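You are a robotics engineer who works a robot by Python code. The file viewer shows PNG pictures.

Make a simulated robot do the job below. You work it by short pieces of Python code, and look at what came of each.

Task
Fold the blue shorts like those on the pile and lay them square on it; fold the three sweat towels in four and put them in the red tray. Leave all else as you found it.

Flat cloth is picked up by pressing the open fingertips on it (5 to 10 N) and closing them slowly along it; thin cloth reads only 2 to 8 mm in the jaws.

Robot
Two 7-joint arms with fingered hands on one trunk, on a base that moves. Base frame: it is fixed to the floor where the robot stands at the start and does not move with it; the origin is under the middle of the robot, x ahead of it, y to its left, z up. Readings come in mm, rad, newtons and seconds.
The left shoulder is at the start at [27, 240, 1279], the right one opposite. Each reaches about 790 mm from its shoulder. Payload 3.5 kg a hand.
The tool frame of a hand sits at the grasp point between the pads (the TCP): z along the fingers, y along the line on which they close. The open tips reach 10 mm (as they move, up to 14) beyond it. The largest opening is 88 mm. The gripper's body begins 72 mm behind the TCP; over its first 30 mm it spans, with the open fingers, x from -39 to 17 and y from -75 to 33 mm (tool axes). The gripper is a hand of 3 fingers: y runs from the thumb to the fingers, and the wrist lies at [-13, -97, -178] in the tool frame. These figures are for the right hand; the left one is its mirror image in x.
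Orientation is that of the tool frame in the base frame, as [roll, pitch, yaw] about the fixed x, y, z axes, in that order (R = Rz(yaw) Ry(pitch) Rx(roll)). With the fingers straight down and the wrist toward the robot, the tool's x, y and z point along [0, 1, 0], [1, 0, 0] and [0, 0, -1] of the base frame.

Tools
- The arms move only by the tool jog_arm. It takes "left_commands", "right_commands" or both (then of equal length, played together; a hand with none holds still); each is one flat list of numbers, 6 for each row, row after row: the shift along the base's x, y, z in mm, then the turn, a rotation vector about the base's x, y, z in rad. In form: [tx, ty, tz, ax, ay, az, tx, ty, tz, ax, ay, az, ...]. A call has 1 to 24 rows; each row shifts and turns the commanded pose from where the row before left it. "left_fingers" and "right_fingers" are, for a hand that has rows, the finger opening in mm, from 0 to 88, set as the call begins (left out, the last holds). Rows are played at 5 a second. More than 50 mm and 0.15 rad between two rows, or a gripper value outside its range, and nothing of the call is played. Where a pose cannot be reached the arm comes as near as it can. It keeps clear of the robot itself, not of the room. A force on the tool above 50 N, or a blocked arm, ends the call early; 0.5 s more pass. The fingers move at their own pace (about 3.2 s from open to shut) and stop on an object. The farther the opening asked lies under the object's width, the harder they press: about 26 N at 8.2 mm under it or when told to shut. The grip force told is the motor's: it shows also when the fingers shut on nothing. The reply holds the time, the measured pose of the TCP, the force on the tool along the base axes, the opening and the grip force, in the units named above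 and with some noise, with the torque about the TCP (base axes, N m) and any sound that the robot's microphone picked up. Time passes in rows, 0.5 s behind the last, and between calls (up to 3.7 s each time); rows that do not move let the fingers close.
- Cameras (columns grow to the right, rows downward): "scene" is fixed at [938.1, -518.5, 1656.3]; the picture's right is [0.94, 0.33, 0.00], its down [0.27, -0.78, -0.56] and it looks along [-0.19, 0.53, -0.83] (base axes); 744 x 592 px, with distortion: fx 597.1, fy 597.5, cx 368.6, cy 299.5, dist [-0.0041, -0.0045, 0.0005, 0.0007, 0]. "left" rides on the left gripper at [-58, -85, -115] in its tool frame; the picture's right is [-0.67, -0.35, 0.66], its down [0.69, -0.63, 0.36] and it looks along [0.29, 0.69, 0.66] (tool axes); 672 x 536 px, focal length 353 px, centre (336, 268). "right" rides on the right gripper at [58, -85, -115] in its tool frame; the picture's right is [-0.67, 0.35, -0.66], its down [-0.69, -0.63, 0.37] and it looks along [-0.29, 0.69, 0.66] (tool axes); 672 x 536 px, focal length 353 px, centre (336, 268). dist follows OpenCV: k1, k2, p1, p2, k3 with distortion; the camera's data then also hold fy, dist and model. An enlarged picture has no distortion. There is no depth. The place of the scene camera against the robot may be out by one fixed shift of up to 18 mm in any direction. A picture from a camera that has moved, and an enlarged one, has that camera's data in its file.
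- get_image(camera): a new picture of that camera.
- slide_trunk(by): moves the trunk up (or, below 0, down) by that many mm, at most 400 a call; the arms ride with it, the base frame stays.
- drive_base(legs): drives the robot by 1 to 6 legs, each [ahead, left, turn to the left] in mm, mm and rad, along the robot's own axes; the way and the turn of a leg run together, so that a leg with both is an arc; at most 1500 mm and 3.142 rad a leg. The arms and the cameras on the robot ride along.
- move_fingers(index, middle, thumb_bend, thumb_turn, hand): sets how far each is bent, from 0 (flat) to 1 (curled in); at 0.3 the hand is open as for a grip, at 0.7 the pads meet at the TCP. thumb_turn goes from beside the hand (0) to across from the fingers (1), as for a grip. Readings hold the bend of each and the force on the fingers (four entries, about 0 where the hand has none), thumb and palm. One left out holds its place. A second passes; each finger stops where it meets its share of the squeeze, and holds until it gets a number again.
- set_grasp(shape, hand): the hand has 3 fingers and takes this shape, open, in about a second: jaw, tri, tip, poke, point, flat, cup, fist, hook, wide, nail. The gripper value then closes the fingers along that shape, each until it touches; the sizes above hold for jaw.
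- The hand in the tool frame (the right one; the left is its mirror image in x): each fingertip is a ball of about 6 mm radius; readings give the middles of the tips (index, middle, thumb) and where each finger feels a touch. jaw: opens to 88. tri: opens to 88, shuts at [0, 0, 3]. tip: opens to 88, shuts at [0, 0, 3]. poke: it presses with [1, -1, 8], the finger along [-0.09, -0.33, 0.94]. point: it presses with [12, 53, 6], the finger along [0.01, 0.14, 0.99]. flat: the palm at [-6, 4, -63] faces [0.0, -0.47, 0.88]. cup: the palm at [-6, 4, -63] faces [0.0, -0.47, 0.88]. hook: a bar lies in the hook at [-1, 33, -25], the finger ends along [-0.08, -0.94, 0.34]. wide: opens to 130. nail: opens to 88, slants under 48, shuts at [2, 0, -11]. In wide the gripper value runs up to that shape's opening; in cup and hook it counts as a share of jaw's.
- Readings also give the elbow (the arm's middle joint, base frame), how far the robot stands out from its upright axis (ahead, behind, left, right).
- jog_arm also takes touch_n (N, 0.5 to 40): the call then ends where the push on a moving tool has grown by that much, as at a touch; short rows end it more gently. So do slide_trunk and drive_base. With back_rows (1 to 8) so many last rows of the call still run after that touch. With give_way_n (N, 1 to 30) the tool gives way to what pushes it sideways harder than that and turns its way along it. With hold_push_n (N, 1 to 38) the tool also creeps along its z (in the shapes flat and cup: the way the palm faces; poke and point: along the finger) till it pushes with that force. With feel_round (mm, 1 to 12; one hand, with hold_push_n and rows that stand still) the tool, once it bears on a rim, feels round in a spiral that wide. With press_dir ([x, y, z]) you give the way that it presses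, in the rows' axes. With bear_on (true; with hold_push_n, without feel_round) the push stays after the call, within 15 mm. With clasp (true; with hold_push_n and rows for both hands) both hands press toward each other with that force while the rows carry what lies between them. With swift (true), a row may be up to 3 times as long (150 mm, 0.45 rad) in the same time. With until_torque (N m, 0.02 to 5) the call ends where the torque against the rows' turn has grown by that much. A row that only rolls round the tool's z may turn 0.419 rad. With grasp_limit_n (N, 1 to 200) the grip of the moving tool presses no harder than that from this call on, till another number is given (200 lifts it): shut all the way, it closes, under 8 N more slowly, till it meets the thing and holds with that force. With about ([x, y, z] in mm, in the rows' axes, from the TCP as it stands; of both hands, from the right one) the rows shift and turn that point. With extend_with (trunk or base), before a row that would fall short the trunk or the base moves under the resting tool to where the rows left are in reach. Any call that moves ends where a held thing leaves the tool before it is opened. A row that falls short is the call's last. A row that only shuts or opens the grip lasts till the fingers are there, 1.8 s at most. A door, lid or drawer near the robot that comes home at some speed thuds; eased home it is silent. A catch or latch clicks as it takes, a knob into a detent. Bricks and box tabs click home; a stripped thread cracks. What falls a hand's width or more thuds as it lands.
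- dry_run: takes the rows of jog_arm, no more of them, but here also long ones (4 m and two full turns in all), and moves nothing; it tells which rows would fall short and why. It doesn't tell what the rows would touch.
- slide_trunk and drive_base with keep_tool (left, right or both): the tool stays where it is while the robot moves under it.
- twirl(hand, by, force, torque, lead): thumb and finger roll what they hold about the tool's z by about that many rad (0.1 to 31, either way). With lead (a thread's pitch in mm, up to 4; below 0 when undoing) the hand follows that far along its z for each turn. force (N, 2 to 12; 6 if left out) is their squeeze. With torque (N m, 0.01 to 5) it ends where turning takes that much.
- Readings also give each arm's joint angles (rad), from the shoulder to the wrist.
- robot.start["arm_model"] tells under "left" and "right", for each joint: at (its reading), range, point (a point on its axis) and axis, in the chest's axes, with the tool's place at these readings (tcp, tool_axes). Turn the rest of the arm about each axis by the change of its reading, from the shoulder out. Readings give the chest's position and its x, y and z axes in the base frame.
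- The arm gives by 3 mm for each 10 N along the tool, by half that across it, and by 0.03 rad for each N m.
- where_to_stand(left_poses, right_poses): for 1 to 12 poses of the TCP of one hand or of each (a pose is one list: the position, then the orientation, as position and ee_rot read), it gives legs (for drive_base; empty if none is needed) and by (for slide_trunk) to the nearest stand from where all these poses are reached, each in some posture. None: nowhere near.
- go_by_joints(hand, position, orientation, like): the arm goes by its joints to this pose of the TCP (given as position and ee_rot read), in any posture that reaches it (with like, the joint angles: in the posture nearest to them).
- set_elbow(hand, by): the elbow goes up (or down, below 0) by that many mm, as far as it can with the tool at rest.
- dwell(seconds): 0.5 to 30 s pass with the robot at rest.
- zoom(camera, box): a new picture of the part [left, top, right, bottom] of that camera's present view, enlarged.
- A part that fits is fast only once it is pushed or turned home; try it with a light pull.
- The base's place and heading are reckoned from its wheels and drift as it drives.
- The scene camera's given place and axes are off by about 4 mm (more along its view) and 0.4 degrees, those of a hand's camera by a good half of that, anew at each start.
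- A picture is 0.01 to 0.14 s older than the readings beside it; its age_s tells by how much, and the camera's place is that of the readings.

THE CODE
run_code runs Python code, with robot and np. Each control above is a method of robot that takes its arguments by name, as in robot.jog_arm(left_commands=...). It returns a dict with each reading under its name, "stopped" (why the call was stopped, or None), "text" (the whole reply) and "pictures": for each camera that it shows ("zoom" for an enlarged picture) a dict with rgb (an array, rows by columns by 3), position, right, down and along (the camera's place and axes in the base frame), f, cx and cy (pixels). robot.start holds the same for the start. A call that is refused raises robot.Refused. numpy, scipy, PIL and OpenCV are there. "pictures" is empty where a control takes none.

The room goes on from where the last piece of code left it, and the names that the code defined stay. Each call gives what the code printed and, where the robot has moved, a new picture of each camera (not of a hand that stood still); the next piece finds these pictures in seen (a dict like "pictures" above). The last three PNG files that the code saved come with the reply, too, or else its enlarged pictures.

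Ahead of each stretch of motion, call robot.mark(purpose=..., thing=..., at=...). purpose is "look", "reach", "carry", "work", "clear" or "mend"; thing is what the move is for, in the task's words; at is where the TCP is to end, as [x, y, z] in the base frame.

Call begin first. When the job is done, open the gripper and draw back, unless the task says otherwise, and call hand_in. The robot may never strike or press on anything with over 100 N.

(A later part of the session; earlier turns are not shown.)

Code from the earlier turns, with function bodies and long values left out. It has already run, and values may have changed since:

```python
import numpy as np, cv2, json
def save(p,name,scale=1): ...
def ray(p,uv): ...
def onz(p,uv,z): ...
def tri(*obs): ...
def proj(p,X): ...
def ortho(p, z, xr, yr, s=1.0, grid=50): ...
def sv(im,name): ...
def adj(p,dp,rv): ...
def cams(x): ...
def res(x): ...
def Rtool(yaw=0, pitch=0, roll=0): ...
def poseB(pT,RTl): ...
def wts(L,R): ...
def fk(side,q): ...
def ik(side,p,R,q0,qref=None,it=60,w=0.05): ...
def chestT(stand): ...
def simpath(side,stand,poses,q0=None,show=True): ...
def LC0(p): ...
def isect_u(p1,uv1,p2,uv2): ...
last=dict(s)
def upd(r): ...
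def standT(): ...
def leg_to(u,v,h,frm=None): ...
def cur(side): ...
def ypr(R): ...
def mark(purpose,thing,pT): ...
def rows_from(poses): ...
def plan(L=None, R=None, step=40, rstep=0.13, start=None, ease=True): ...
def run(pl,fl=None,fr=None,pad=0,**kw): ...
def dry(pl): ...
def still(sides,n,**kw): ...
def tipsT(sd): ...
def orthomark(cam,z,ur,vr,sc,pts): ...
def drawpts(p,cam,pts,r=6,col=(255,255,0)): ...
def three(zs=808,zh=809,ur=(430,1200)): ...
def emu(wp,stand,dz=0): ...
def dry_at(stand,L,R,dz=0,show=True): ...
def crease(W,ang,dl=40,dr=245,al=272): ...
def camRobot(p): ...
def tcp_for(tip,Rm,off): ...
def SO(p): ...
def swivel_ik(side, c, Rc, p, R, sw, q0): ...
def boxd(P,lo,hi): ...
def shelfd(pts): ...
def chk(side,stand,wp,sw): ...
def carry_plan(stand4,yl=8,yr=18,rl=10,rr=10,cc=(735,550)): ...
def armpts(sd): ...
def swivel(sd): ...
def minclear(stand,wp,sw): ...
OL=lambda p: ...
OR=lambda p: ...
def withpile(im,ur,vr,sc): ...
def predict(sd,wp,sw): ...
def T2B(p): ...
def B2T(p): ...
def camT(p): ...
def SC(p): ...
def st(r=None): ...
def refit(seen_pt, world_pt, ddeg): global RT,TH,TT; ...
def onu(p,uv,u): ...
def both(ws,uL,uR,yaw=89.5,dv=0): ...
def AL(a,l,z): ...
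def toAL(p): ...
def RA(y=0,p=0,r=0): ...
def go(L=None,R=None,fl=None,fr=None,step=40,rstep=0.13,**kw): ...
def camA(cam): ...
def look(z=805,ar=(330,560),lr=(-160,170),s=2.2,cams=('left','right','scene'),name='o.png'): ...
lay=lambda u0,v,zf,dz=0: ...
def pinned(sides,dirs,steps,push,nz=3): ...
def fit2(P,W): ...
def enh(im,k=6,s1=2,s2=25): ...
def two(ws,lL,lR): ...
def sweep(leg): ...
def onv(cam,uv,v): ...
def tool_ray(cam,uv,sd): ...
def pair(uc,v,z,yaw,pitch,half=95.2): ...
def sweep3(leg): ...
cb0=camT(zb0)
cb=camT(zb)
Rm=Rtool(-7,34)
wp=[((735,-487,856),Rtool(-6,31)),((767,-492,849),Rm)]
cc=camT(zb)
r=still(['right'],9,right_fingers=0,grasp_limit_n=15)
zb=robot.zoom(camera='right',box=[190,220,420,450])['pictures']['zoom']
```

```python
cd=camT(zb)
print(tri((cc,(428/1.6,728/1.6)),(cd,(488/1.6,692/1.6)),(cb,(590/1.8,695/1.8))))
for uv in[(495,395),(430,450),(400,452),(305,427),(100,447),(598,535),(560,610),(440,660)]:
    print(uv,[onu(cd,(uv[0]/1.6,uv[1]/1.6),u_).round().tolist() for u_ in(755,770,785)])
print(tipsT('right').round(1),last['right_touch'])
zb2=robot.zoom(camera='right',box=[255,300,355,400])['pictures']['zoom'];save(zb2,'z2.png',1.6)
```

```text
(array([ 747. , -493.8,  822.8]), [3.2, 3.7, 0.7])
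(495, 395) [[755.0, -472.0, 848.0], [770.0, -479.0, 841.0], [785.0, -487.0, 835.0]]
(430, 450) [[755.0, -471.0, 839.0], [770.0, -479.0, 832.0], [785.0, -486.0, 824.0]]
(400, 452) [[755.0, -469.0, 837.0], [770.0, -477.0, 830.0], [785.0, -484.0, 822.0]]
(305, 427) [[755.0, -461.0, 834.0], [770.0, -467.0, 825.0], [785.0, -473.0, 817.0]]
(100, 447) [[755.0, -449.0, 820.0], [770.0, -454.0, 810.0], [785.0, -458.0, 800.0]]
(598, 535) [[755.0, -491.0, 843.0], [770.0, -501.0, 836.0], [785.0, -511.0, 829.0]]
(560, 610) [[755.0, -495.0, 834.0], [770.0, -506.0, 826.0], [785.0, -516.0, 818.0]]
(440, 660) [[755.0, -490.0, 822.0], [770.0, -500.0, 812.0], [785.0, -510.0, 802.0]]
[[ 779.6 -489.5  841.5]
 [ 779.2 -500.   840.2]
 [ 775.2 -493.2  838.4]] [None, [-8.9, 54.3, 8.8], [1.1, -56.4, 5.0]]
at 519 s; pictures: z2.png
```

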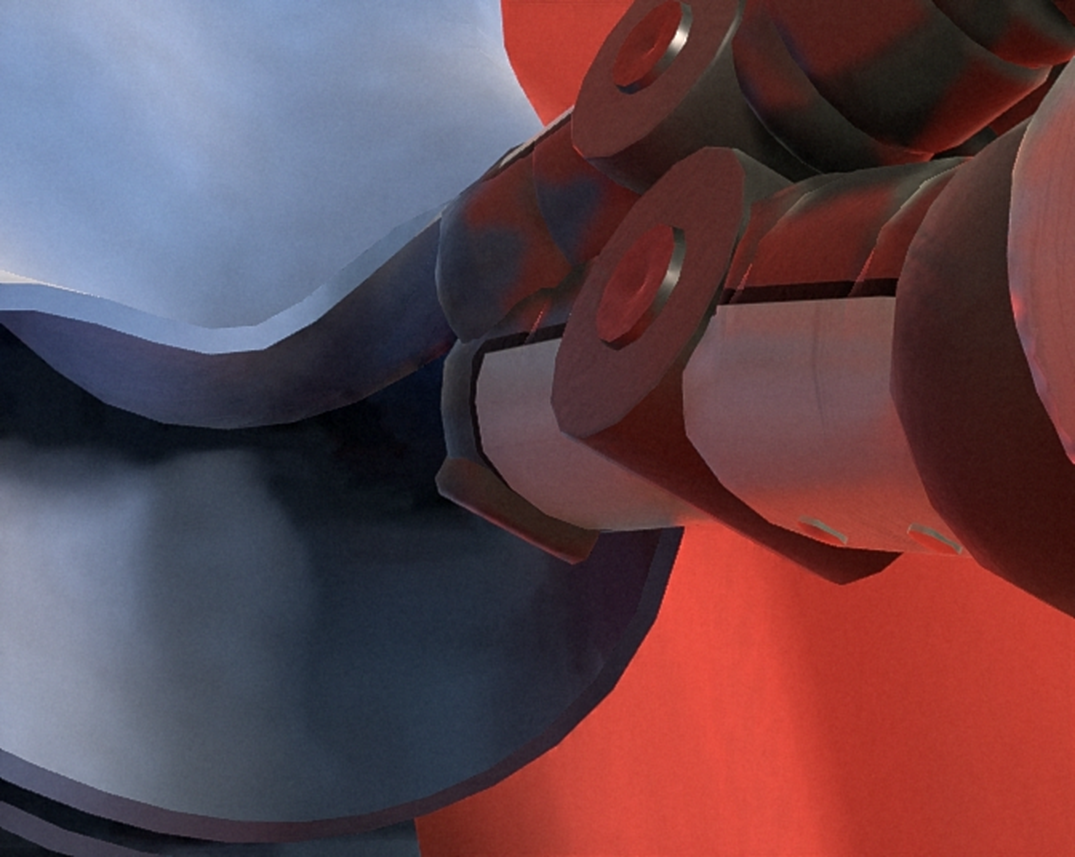

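```python
mark('mend','thin blue cloth, back to the bench',(774,-491,866))
r=go(R=[((774,-491,866),Rm)],step=12)
zb=robot.zoom(camera='right',box=[130,220,420,480])['pictures']['zoom'];save(zb,'z2.png',1.6)
```

```text
stopped: None t 519.4
stand [292.7  18.5 -16.8] chest z 1212.2
left [731.2  37.1 930.4] [-15.1   0.4   0. ] F [ 0.2  0.3 -0.8] gap 49.3 grip 0.1 elb [558. 311. 965.] q [ 0.43  0.5  -0.52  2.26  0.97 -2.22  1.61]
right [ 773.6 -491.4  866.6] [-6.6 34.1 -0.3] F [-0.5  0.6  0.3] gap 0.0 grip 14.9 elb [ 311. -426.  990.] q [ 0.35  0.68 -0.22  1.4   0.84 -0.35  0.05]
at 519 s; pictures: scene, right, z2.png
```

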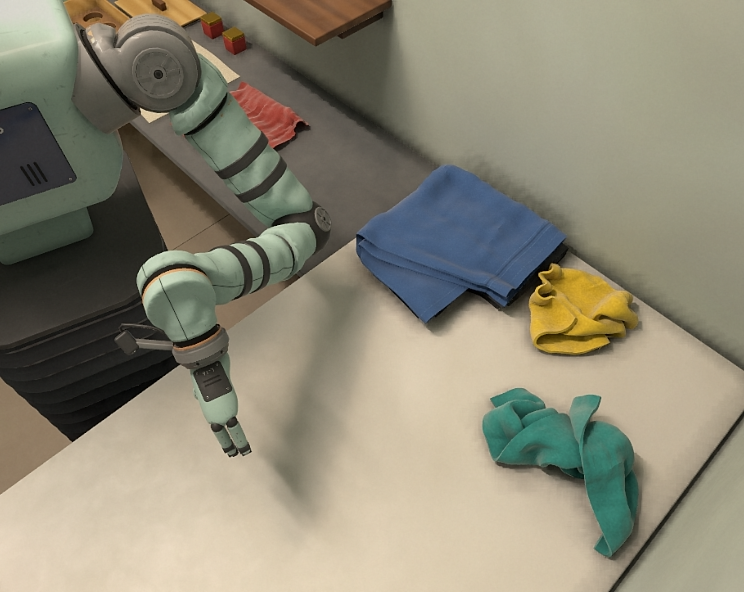

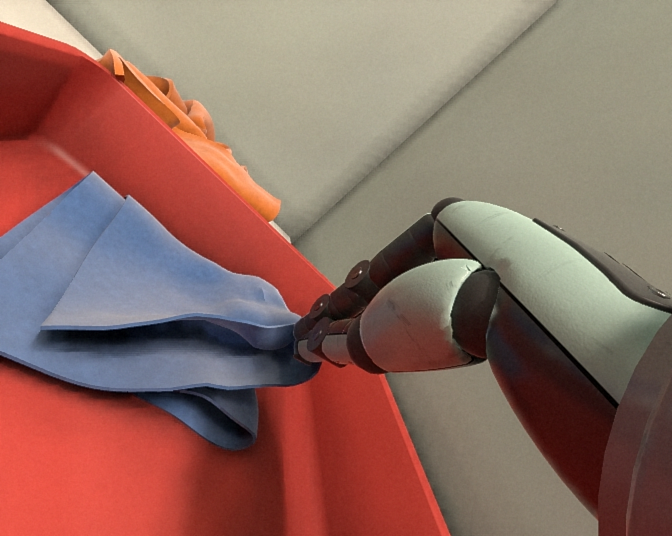

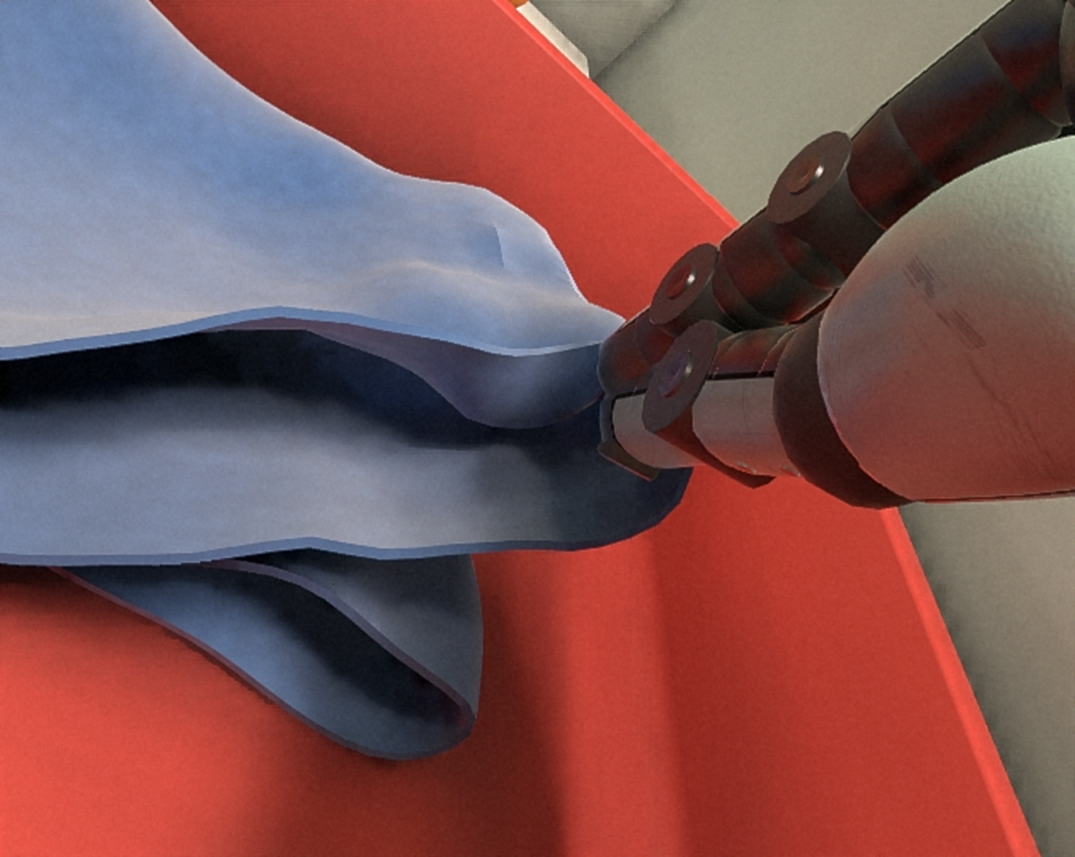

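```python
wp=[((785,-475,930),Rtool(-6,28)),((780,-440,1030),Rtool(-6,18)),((745,-350,1105),Rtool(-8,12)),(AL(440,-70,1095),RA(0,8))]
predict('right',wp,swivel('right'))
mark('mend','thin blue cloth, back to the bench',wp[-1][0])
r=go(R=wp,L=[(AL(412,108,930),RA(0)),(AL(400,130,930),RA(0)),(AL(380,160,930),RA(0)),(AL(365,170,930),RA(0))],step=32)
zs=robot.zoom(camera='scene',box=[0,380,260,592])['pictures']['zoom'];save(zs,'z1.png',1.4)
```

```text
right [ 785 -475  930] e 0 sw 50 E [ 330. -448. 1016.] W [ 616. -470. 1042.] shelf 791
right [ 780 -440 1030] e 0 sw 50 E [ 368. -469. 1061.] W [ 632. -437. 1169.] shelf 792
right [ 745 -350 1105] e 0 sw 50 E [ 413. -464. 1091.] W [ 613. -344. 1259.] shelf 792
right [ 694. -176. 1095.] e 0 sw 58 E [ 503. -383. 1100.] W [ 574. -154. 1257.] shelf 768
stopped: None t 523.7
stand [292.7  18.5 -16.8] chest z 1211.4
left [691.6  76.3 930.2] [-16.8   0.   -0.3] F [ 0.2 -0.1 -1.1] gap 49.3 grip 0.0 elb [524. 352. 961.] q [ 0.28  0.58 -0.48  2.45  1.01 -2.24  1.61]
right [ 693.6 -176.2 1094.2] [-16.8   8.   -0.1] F [-0.2  0.4  0.8] gap 0.0 grip 14.8 elb [ 503. -416. 1166.] q [ 1.27  0.71 -0.88  2.24  1.67 -2.45  2.38]
at 525 s; pictures: scene, right, left, z1.png
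```

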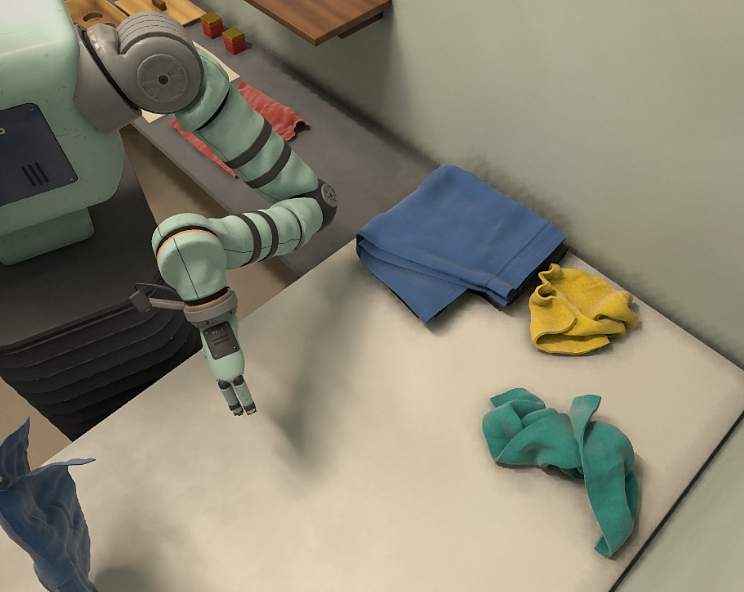

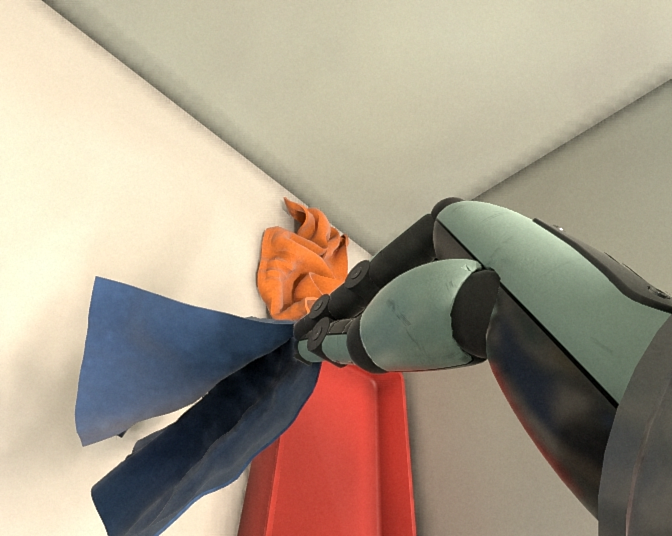

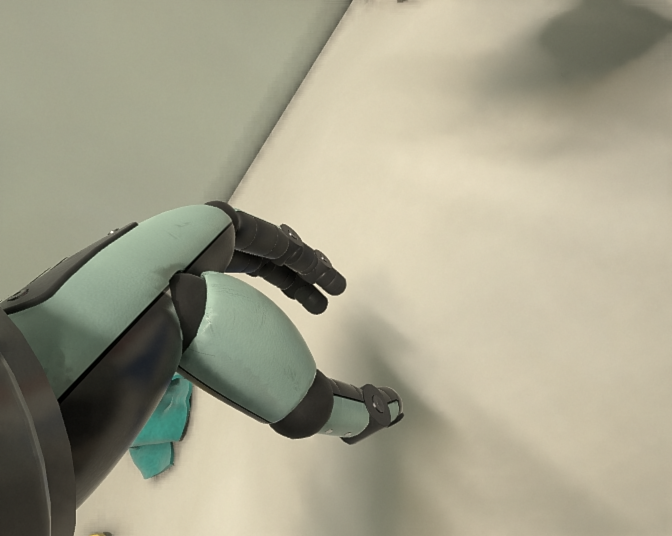

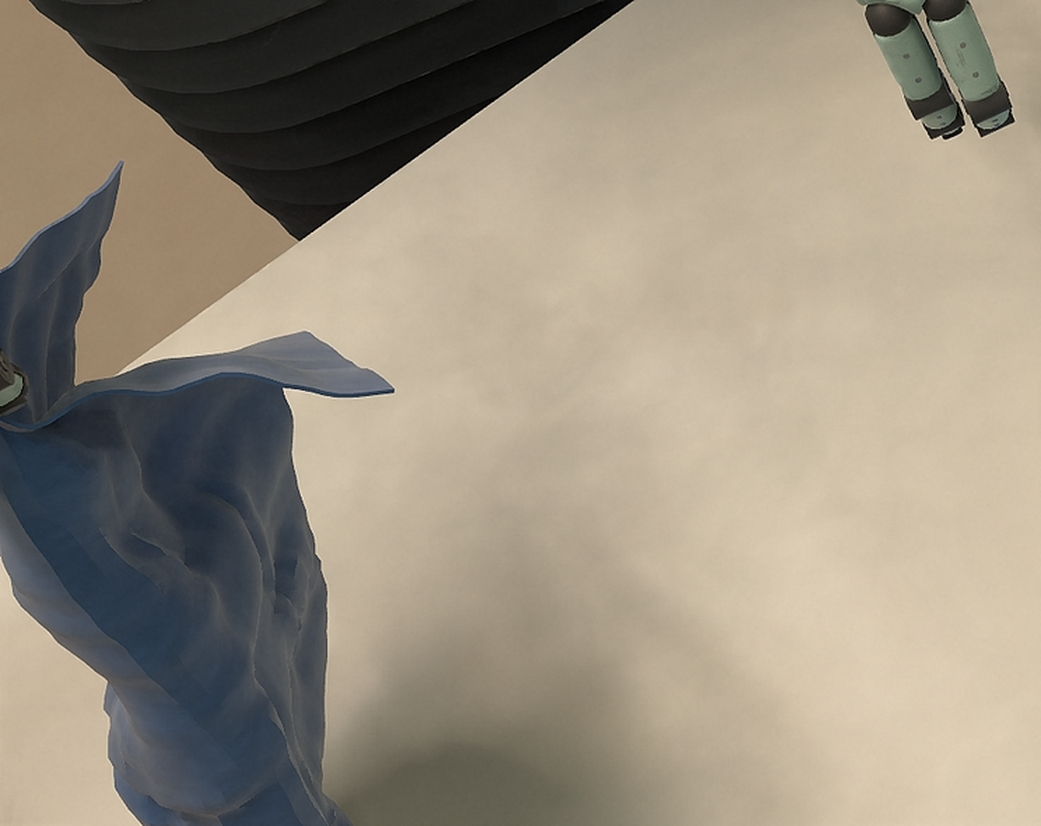

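```python
R=[(AL(445,0,1115),RA(0,6)),(AL(450,50,1135),RA(0,5))]
L=[(AL(400,200,920),RA(0,0,-28)),(AL(430,190,890),RA(0,0,-58))]
predict('left',L,swivel('left'))
mark('mend','thin blue cloth, to spread it',L[-1][0])
r=go(R=R,L=L,fl=55)
zs=robot.zoom(camera='scene',box=[0,330,320,592])['pictures']['zoom'];save(zs,'z1.png',1.6)
```

```text
left [733.  94. 920.] e 0 sw 38 E [470. 389. 960.] W [ 668.  213. 1071.] shelf 235
left [759.  76. 890.] e 0 sw 38 E [455. 380. 951.] W [712. 255. 973.] shelf 236
stopped: None t 529.1
stand [292.7  18.5 -16.8] chest z 1212.5
left [759.2  76.5 890.1] [-16.6  -0.1 -57.6] F [ 0.5 -1.   2.3] gap 53.1 grip 0.1 elb [453. 382. 952.] q [ 0.02  0.56 -0.06  1.88  1.58 -1.    0.62]
right [ 738.5  -64.3 1134.7] [-17.    5.    0.1] F [-0.1  1.2  0.2] gap 0.0 grip 15.2 elb [ 565. -317. 1232.] q [ 1.6   0.42 -1.01  1.85  1.78 -2.4   2.44]
at 530 s; pictures: scene, right, left, z1.png
```

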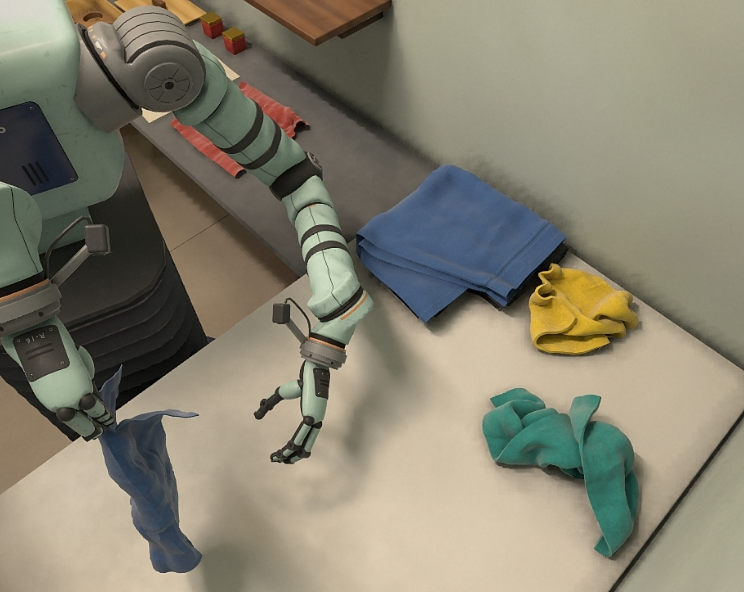

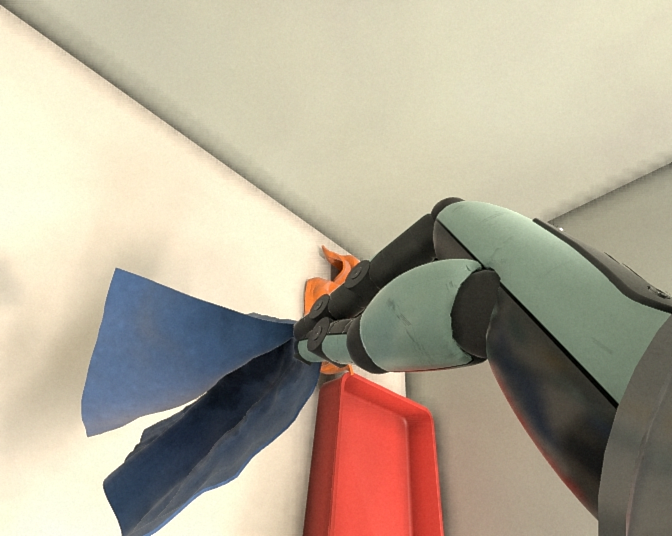

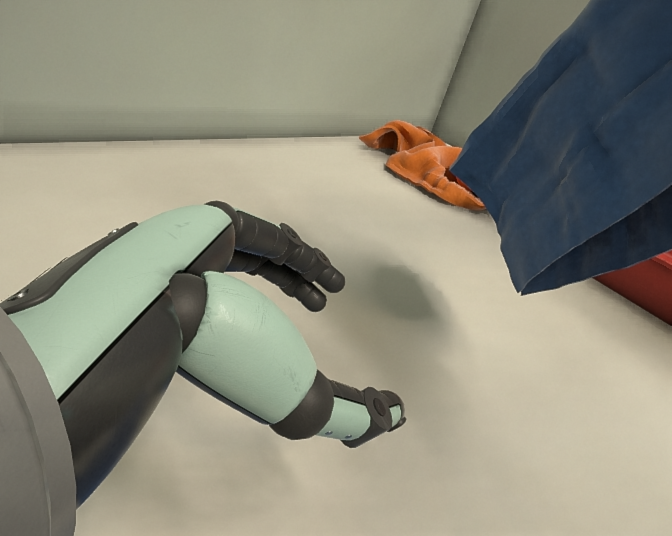

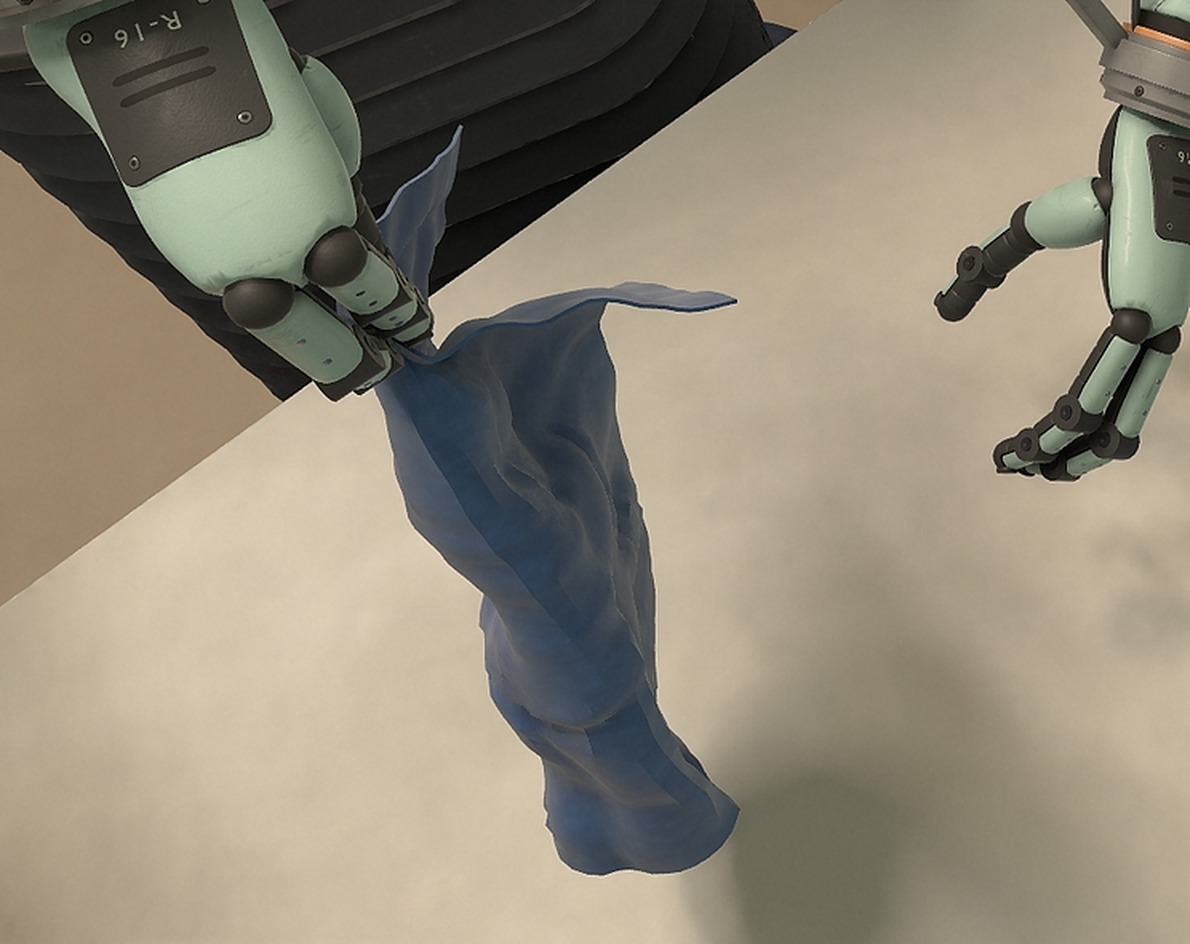

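```python
za=robot.zoom(camera='left',box=[400,60,672,330])['pictures']['zoom'];sv((255*(cv2.resize(za['rgb'],None,fx=1.7,fy=1.7)/255.)**0.6).astype(np.uint8),'z2.png')
zs=robot.zoom(camera='scene',box=[110,490,240,592])['pictures']['zoom'];sv((255*(cv2.resize(zs['rgb'],None,fx=1.4,fy=1.4)/255.)**0.7).astype(np.uint8),'z1.png')
cl=camT(seen['left']);cs=SC(seen['scene'])
for uv in[(521,294),(451,168),(672,185),(672,250)]:
    o,d=ray(cl,uv);print(uv,[(toAL(o+d*t).round().tolist(),proj(cs,o+d*t).round().tolist()) for t in(180,220,260,300)])
```

```text
(521, 294) [([418.0, 116.0, 915.0], [210.0, 446.0]), ([434.0, 85.0, 896.0], [195.0, 472.0]), ([451.0, 54.0, 877.0], [179.0, 499.0]), ([468.0, 23.0, 858.0], [164.0, 525.0])]
(451, 168) [([469.0, 137.0, 951.0], [234.0, 464.0]), ([497.0, 111.0, 939.0], [223.0, 497.0]), ([525.0, 85.0, 928.0], [211.0, 531.0]), ([553.0, 59.0, 917.0], [199.0, 566.0])]
(672, 185) [([410.0, 91.0, 974.0], [177.0, 432.0]), ([424.0, 54.0, 968.0], [153.0, 457.0]), ([439.0, 17.0, 962.0], [127.0, 483.0]), ([454.0, -20.0, 956.0], [101.0, 510.0])]
(672, 250) [([395.0, 90.0, 955.0], [177.0, 428.0]), ([407.0, 53.0, 945.0], [154.0, 452.0]), ([419.0, 16.0, 935.0], [129.0, 475.0]), ([430.0, -21.0, 925.0], [105.0, 500.0])]
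at 531 s; pictures: z2.png, z1.png
```

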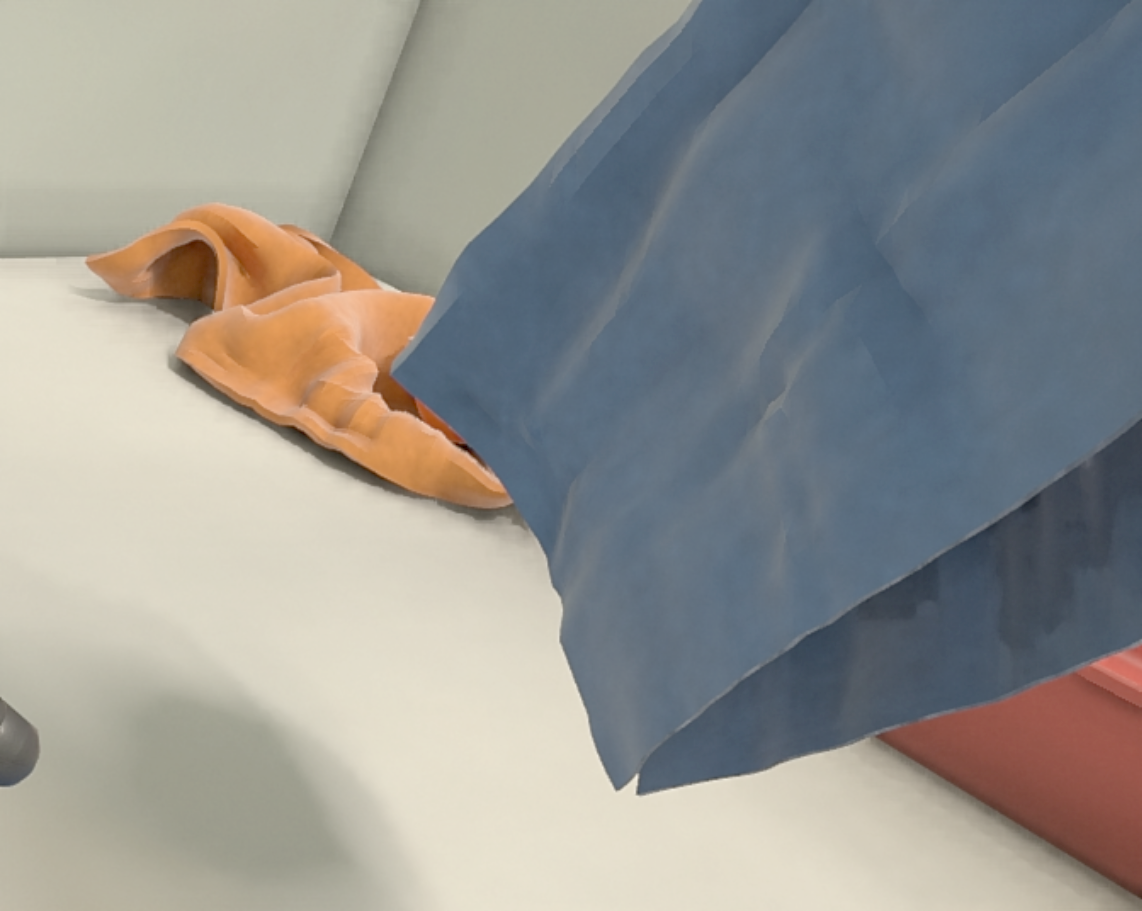

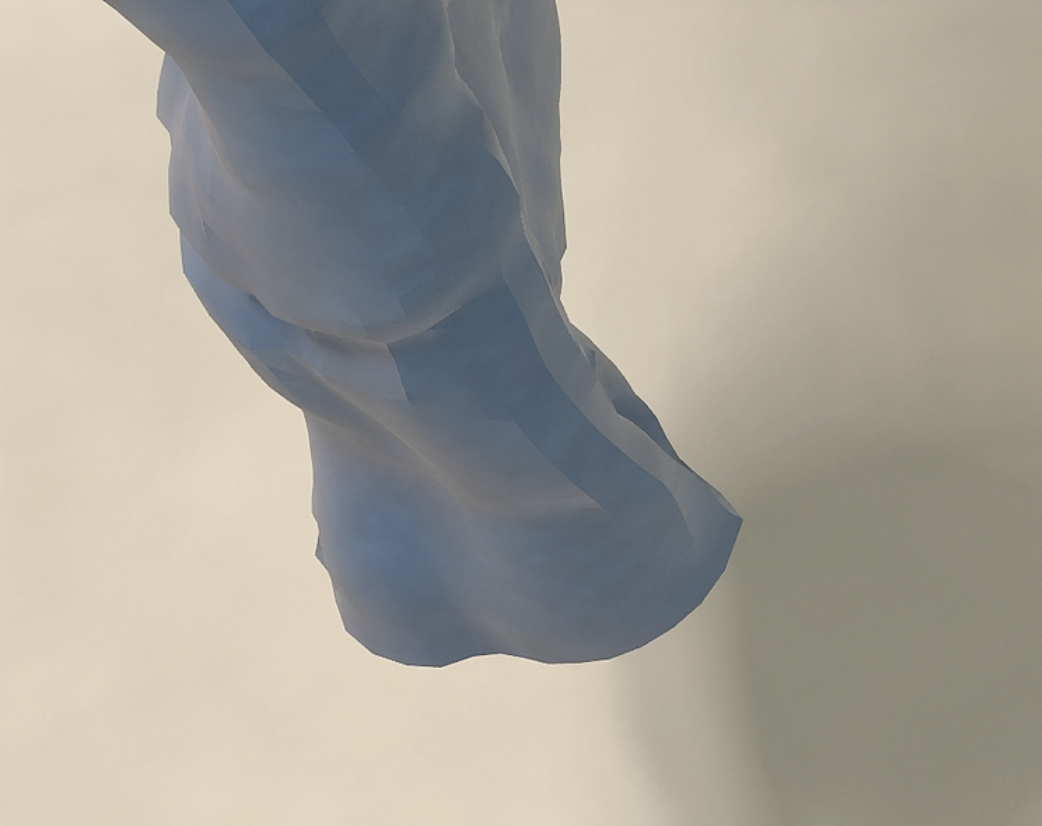

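```python
for yaw,pit in[(-50,0),(-60,-10),(-70,-10),(-80,-15)]:
    d=robot.dry_run(right_commands=rows_from([cur('right'),(AL(460,25,1135),RA(yaw/2,pit/2)),(AL(470,0,1135),RA(yaw,pit))]));print(yaw,d['text'][:200].replace('\n',' | '))
```

```text
-50 every row is in reach | right fingertips at the last pose, as now bent (base frame): [[608.0, -455.0, 1132.0], [597.0, -455.0, 1130.0], [603.0, -451.0, 1132.0]]
-60 every row is in reach | right fingertips at the last pose, as now bent (base frame): [[608.0, -455.0, 1132.0], [597.0, -453.0, 1130.0], [604.0, -450.0, 1133.0]]
-70 every row is in reach | right fingertips at the last pose, as now bent (base frame): [[608.0, -456.0, 1132.0], [597.0, -452.0, 1130.0], [604.0, -451.0, 1133.0]]
-80 every row is in reach | right fingertips at the last pose, as now bent (base frame): [[607.0, -457.0, 1132.0], [598.0, -451.0, 1130.0], [605.0, -451.0, 1133.0]]
at 531 s; pictures: scene
```

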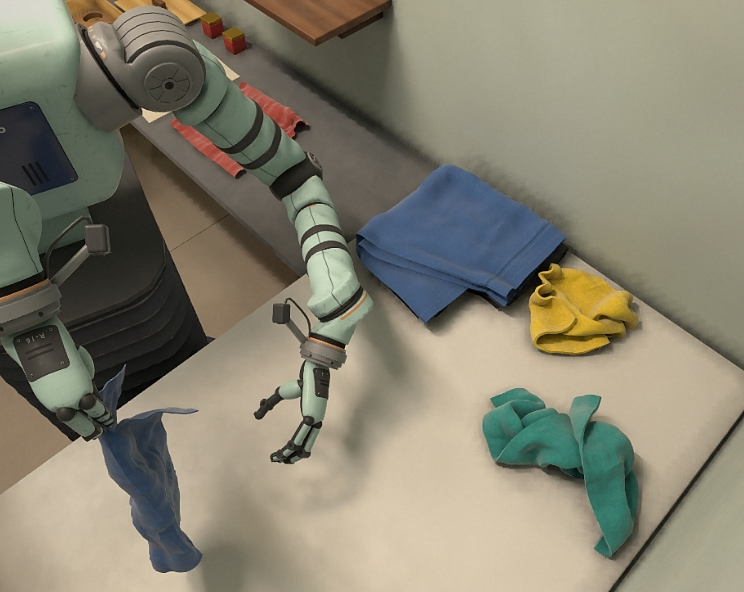

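```python
mark('mend','thin blue cloth, to spread it',AL(455,30,1140))
r=go(R=[(AL(455,30,1140),RA(-70,-5))])
def gam(p,s=1.5,g=0.65): return (255*(cv2.resize(p['rgb'],None,fx=s,fy=s,interpolation=cv2.INTER_CUBIC)/255.).clip(0,1)**g).astype(np.uint8)
za=robot.zoom(camera='left',box=[372,30,672,330])['pictures']['zoom'];sv(gam(za,1.7),'z2.png')
zs=robot.zoom(camera='scene',box=[40,380,290,592])['pictures']['zoom'];sv(gam(zs,1.4),'z1.png')
```

```text
stopped: None t 534.0
stand [292.7  18.5 -16.8] chest z 1212.7
left [759.5  76.5 889.8] [-16.7  -0.1 -57.6] F [-0.3 -0.9  1.4] gap 53.1 grip 0.0 elb [453. 382. 952.] q [ 0.02  0.55 -0.07  1.88  1.58 -1.    0.62]
right [ 736.9  -84.3 1139.9] [-87.   -4.8  -0.2] F [0.1 1.3 1.2] gap 0.0 grip 15.2 elb [ 517. -191. 1418.] q [ 2.39  0.26 -1.99  1.31  2.77 -1.92  3.03]
at 536 s; pictures: scene, right, z2.png, z1.png
```

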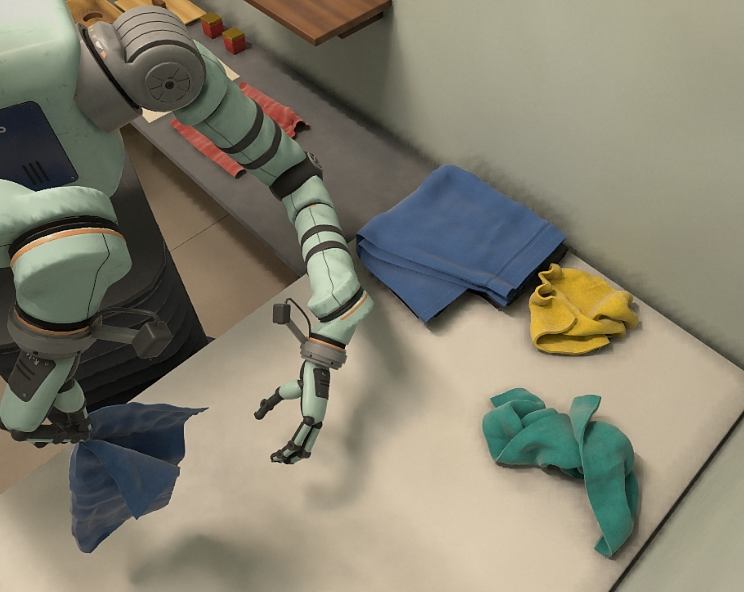

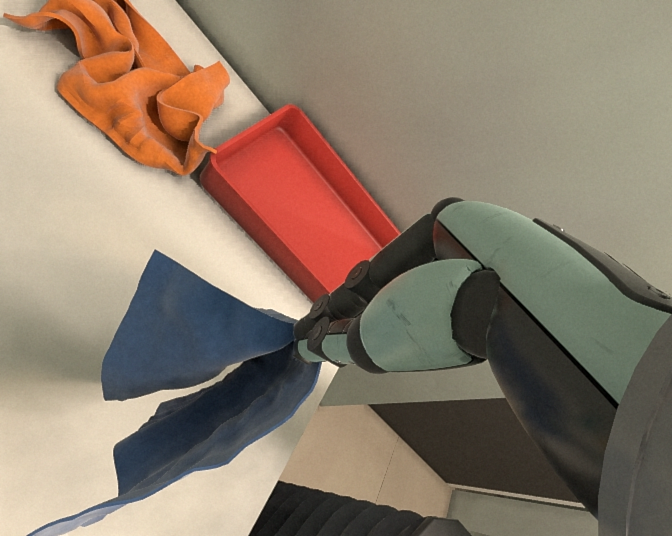

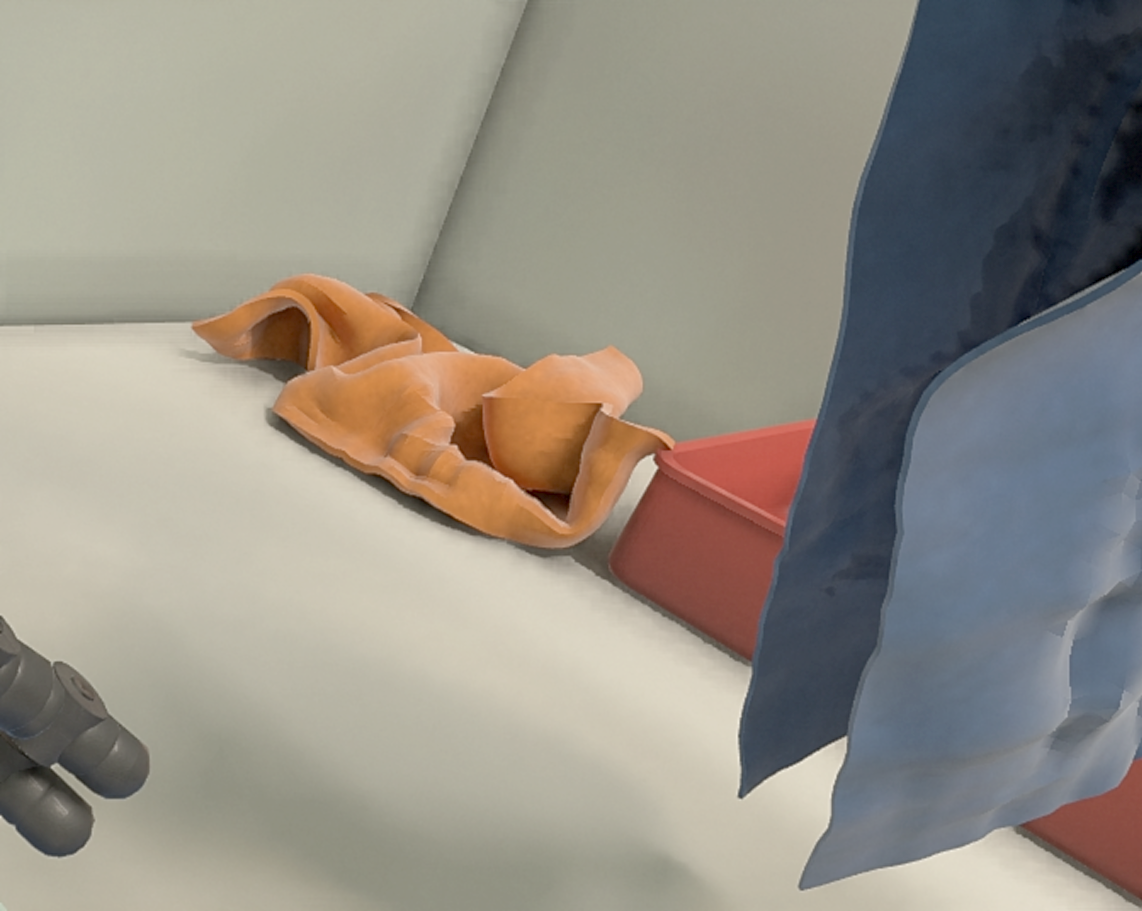

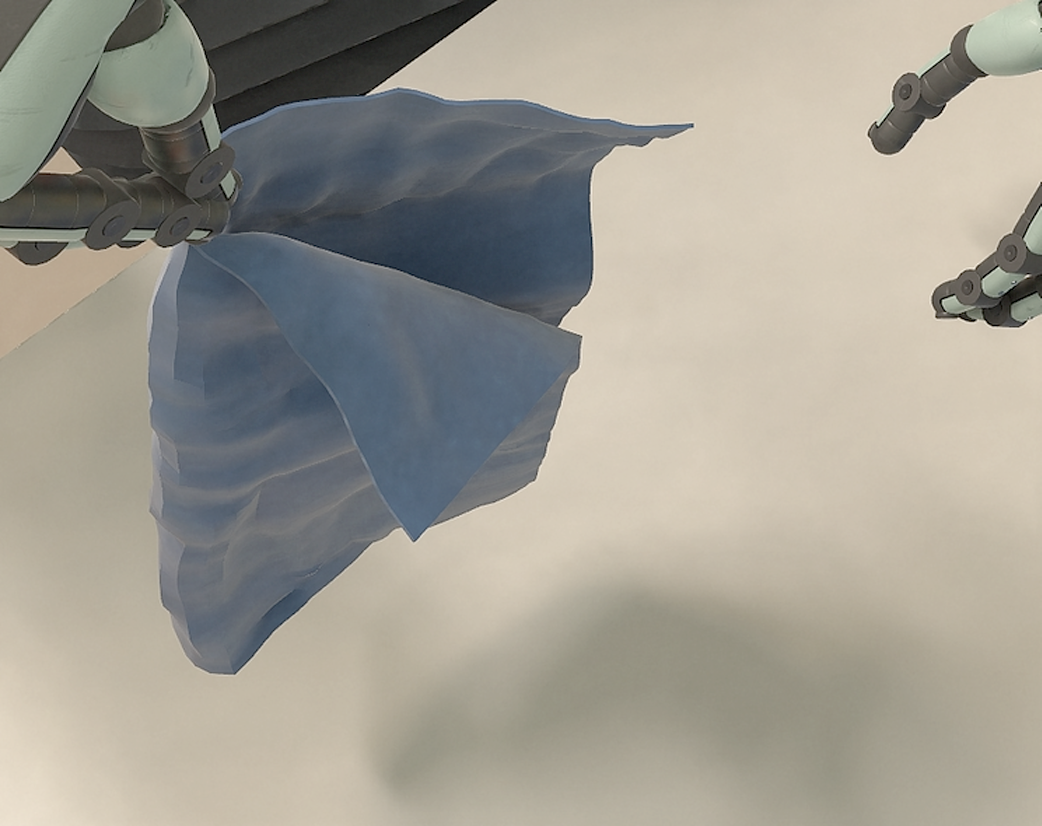

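```python
ca=camT(za);cs=SC(zs)
X,e=tri((ca,(740/1.7,797/1.7)),(cs,(535/1.4,481/1.4)));print('NL',toAL(X).round(),e,np.linalg.norm(X-cur('right')[0]))
for uv in[(800,888),(832,810),(880,640),(915,420)]:
    o,d=ray(ca,(uv[0]/1.7,uv[1]/1.7));print(uv,[(toAL(o+d*t).round().tolist(),(proj(cs,o+d*t)*1.4).round().tolist(),round(np.linalg.norm(o+d*t-cur('right')[0]))) for t in(220,250,280,310)])
print(proj(cs,tipsT('left'))*1.4,proj(cs,tipsT('right'))*1.4)
```

```text
NL [450.  39. 877.] [0.8, 0.8] 262.79314995123417
(800, 888) [([414.0, 77.0, 894.0], [597.0, 317.0], 253), ([423.0, 53.0, 880.0], [547.0, 388.0], 263), ([433.0, 28.0, 865.0], [496.0, 458.0], 276), ([442.0, 4.0, 850.0], [446.0, 528.0], 291)]
(832, 810) [([420.0, 73.0, 906.0], [580.0, 326.0], 240), ([430.0, 47.0, 894.0], [526.0, 399.0], 248), ([440.0, 22.0, 881.0], [472.0, 472.0], 260), ([451.0, -3.0, 868.0], [418.0, 546.0], 274)]
(880, 640) [([433.0, 67.0, 932.0], [556.0, 343.0], 212), ([445.0, 42.0, 923.0], [496.0, 422.0], 218), ([458.0, 16.0, 913.0], [436.0, 502.0], 227), ([470.0, -10.0, 904.0], [374.0, 583.0], 240)]
(915, 420) [([450.0, 67.0, 963.0], [545.0, 358.0], 180), ([465.0, 42.0, 958.0], [480.0, 443.0], 182), ([479.0, 16.0, 953.0], [413.0, 531.0], 189), ([494.0, -10.0, 948.0], [345.0, 622.0], 200)]
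[[951.26495498 304.86371305]
 [970.16280839 311.39538443]
 [890.05108574 142.77887233]] [[212.13683918 221.3701434 ]
 [189.9723674  195.13353121]
 [220.40384981 195.51693644]]
at 536 s; pictures: none, as the robot has not moved
```

```python
ca0=ca;Rg=RA(0,0,-75)
mark('mend','thin blue cloth, to spread it',AL(418,85,905))
r=go(L=[(AL(418,88,906),Rg)],fl=36,step=30)
za=robot.zoom(camera='left',box=[290,150,610,450])['pictures']['zoom'];sv(gam(za,1.7),'z2.png')
zs=robot.zoom(camera='scene',box=[120,400,270,520])['pictures']['zoom'];sv(gam(zs,1.4),'z1.png')
```

```text
stopped: None t 537.3
stand [292.7  18.5 -16.8] chest z 1212.7
left [717.8 -18.2 905.9] [-16.7   0.  -75.2] F [-0.9 -1.2  0.9] gap 36.0 grip 0.0 elb [424. 317. 921.] q [-0.    0.31 -0.17  1.88  1.59 -0.88  0.56]
right [ 737.   -84.2 1139.7] [-86.9  -4.8  -0.2] F [-0.1  1.4  1.3] gap 0.0 grip 15.1 elb [ 518. -190. 1417.] q [ 2.39  0.26 -1.99  1.31  2.77 -1.92  3.03]
at 537 s; pictures: scene, left, z2.png, z1.png
```

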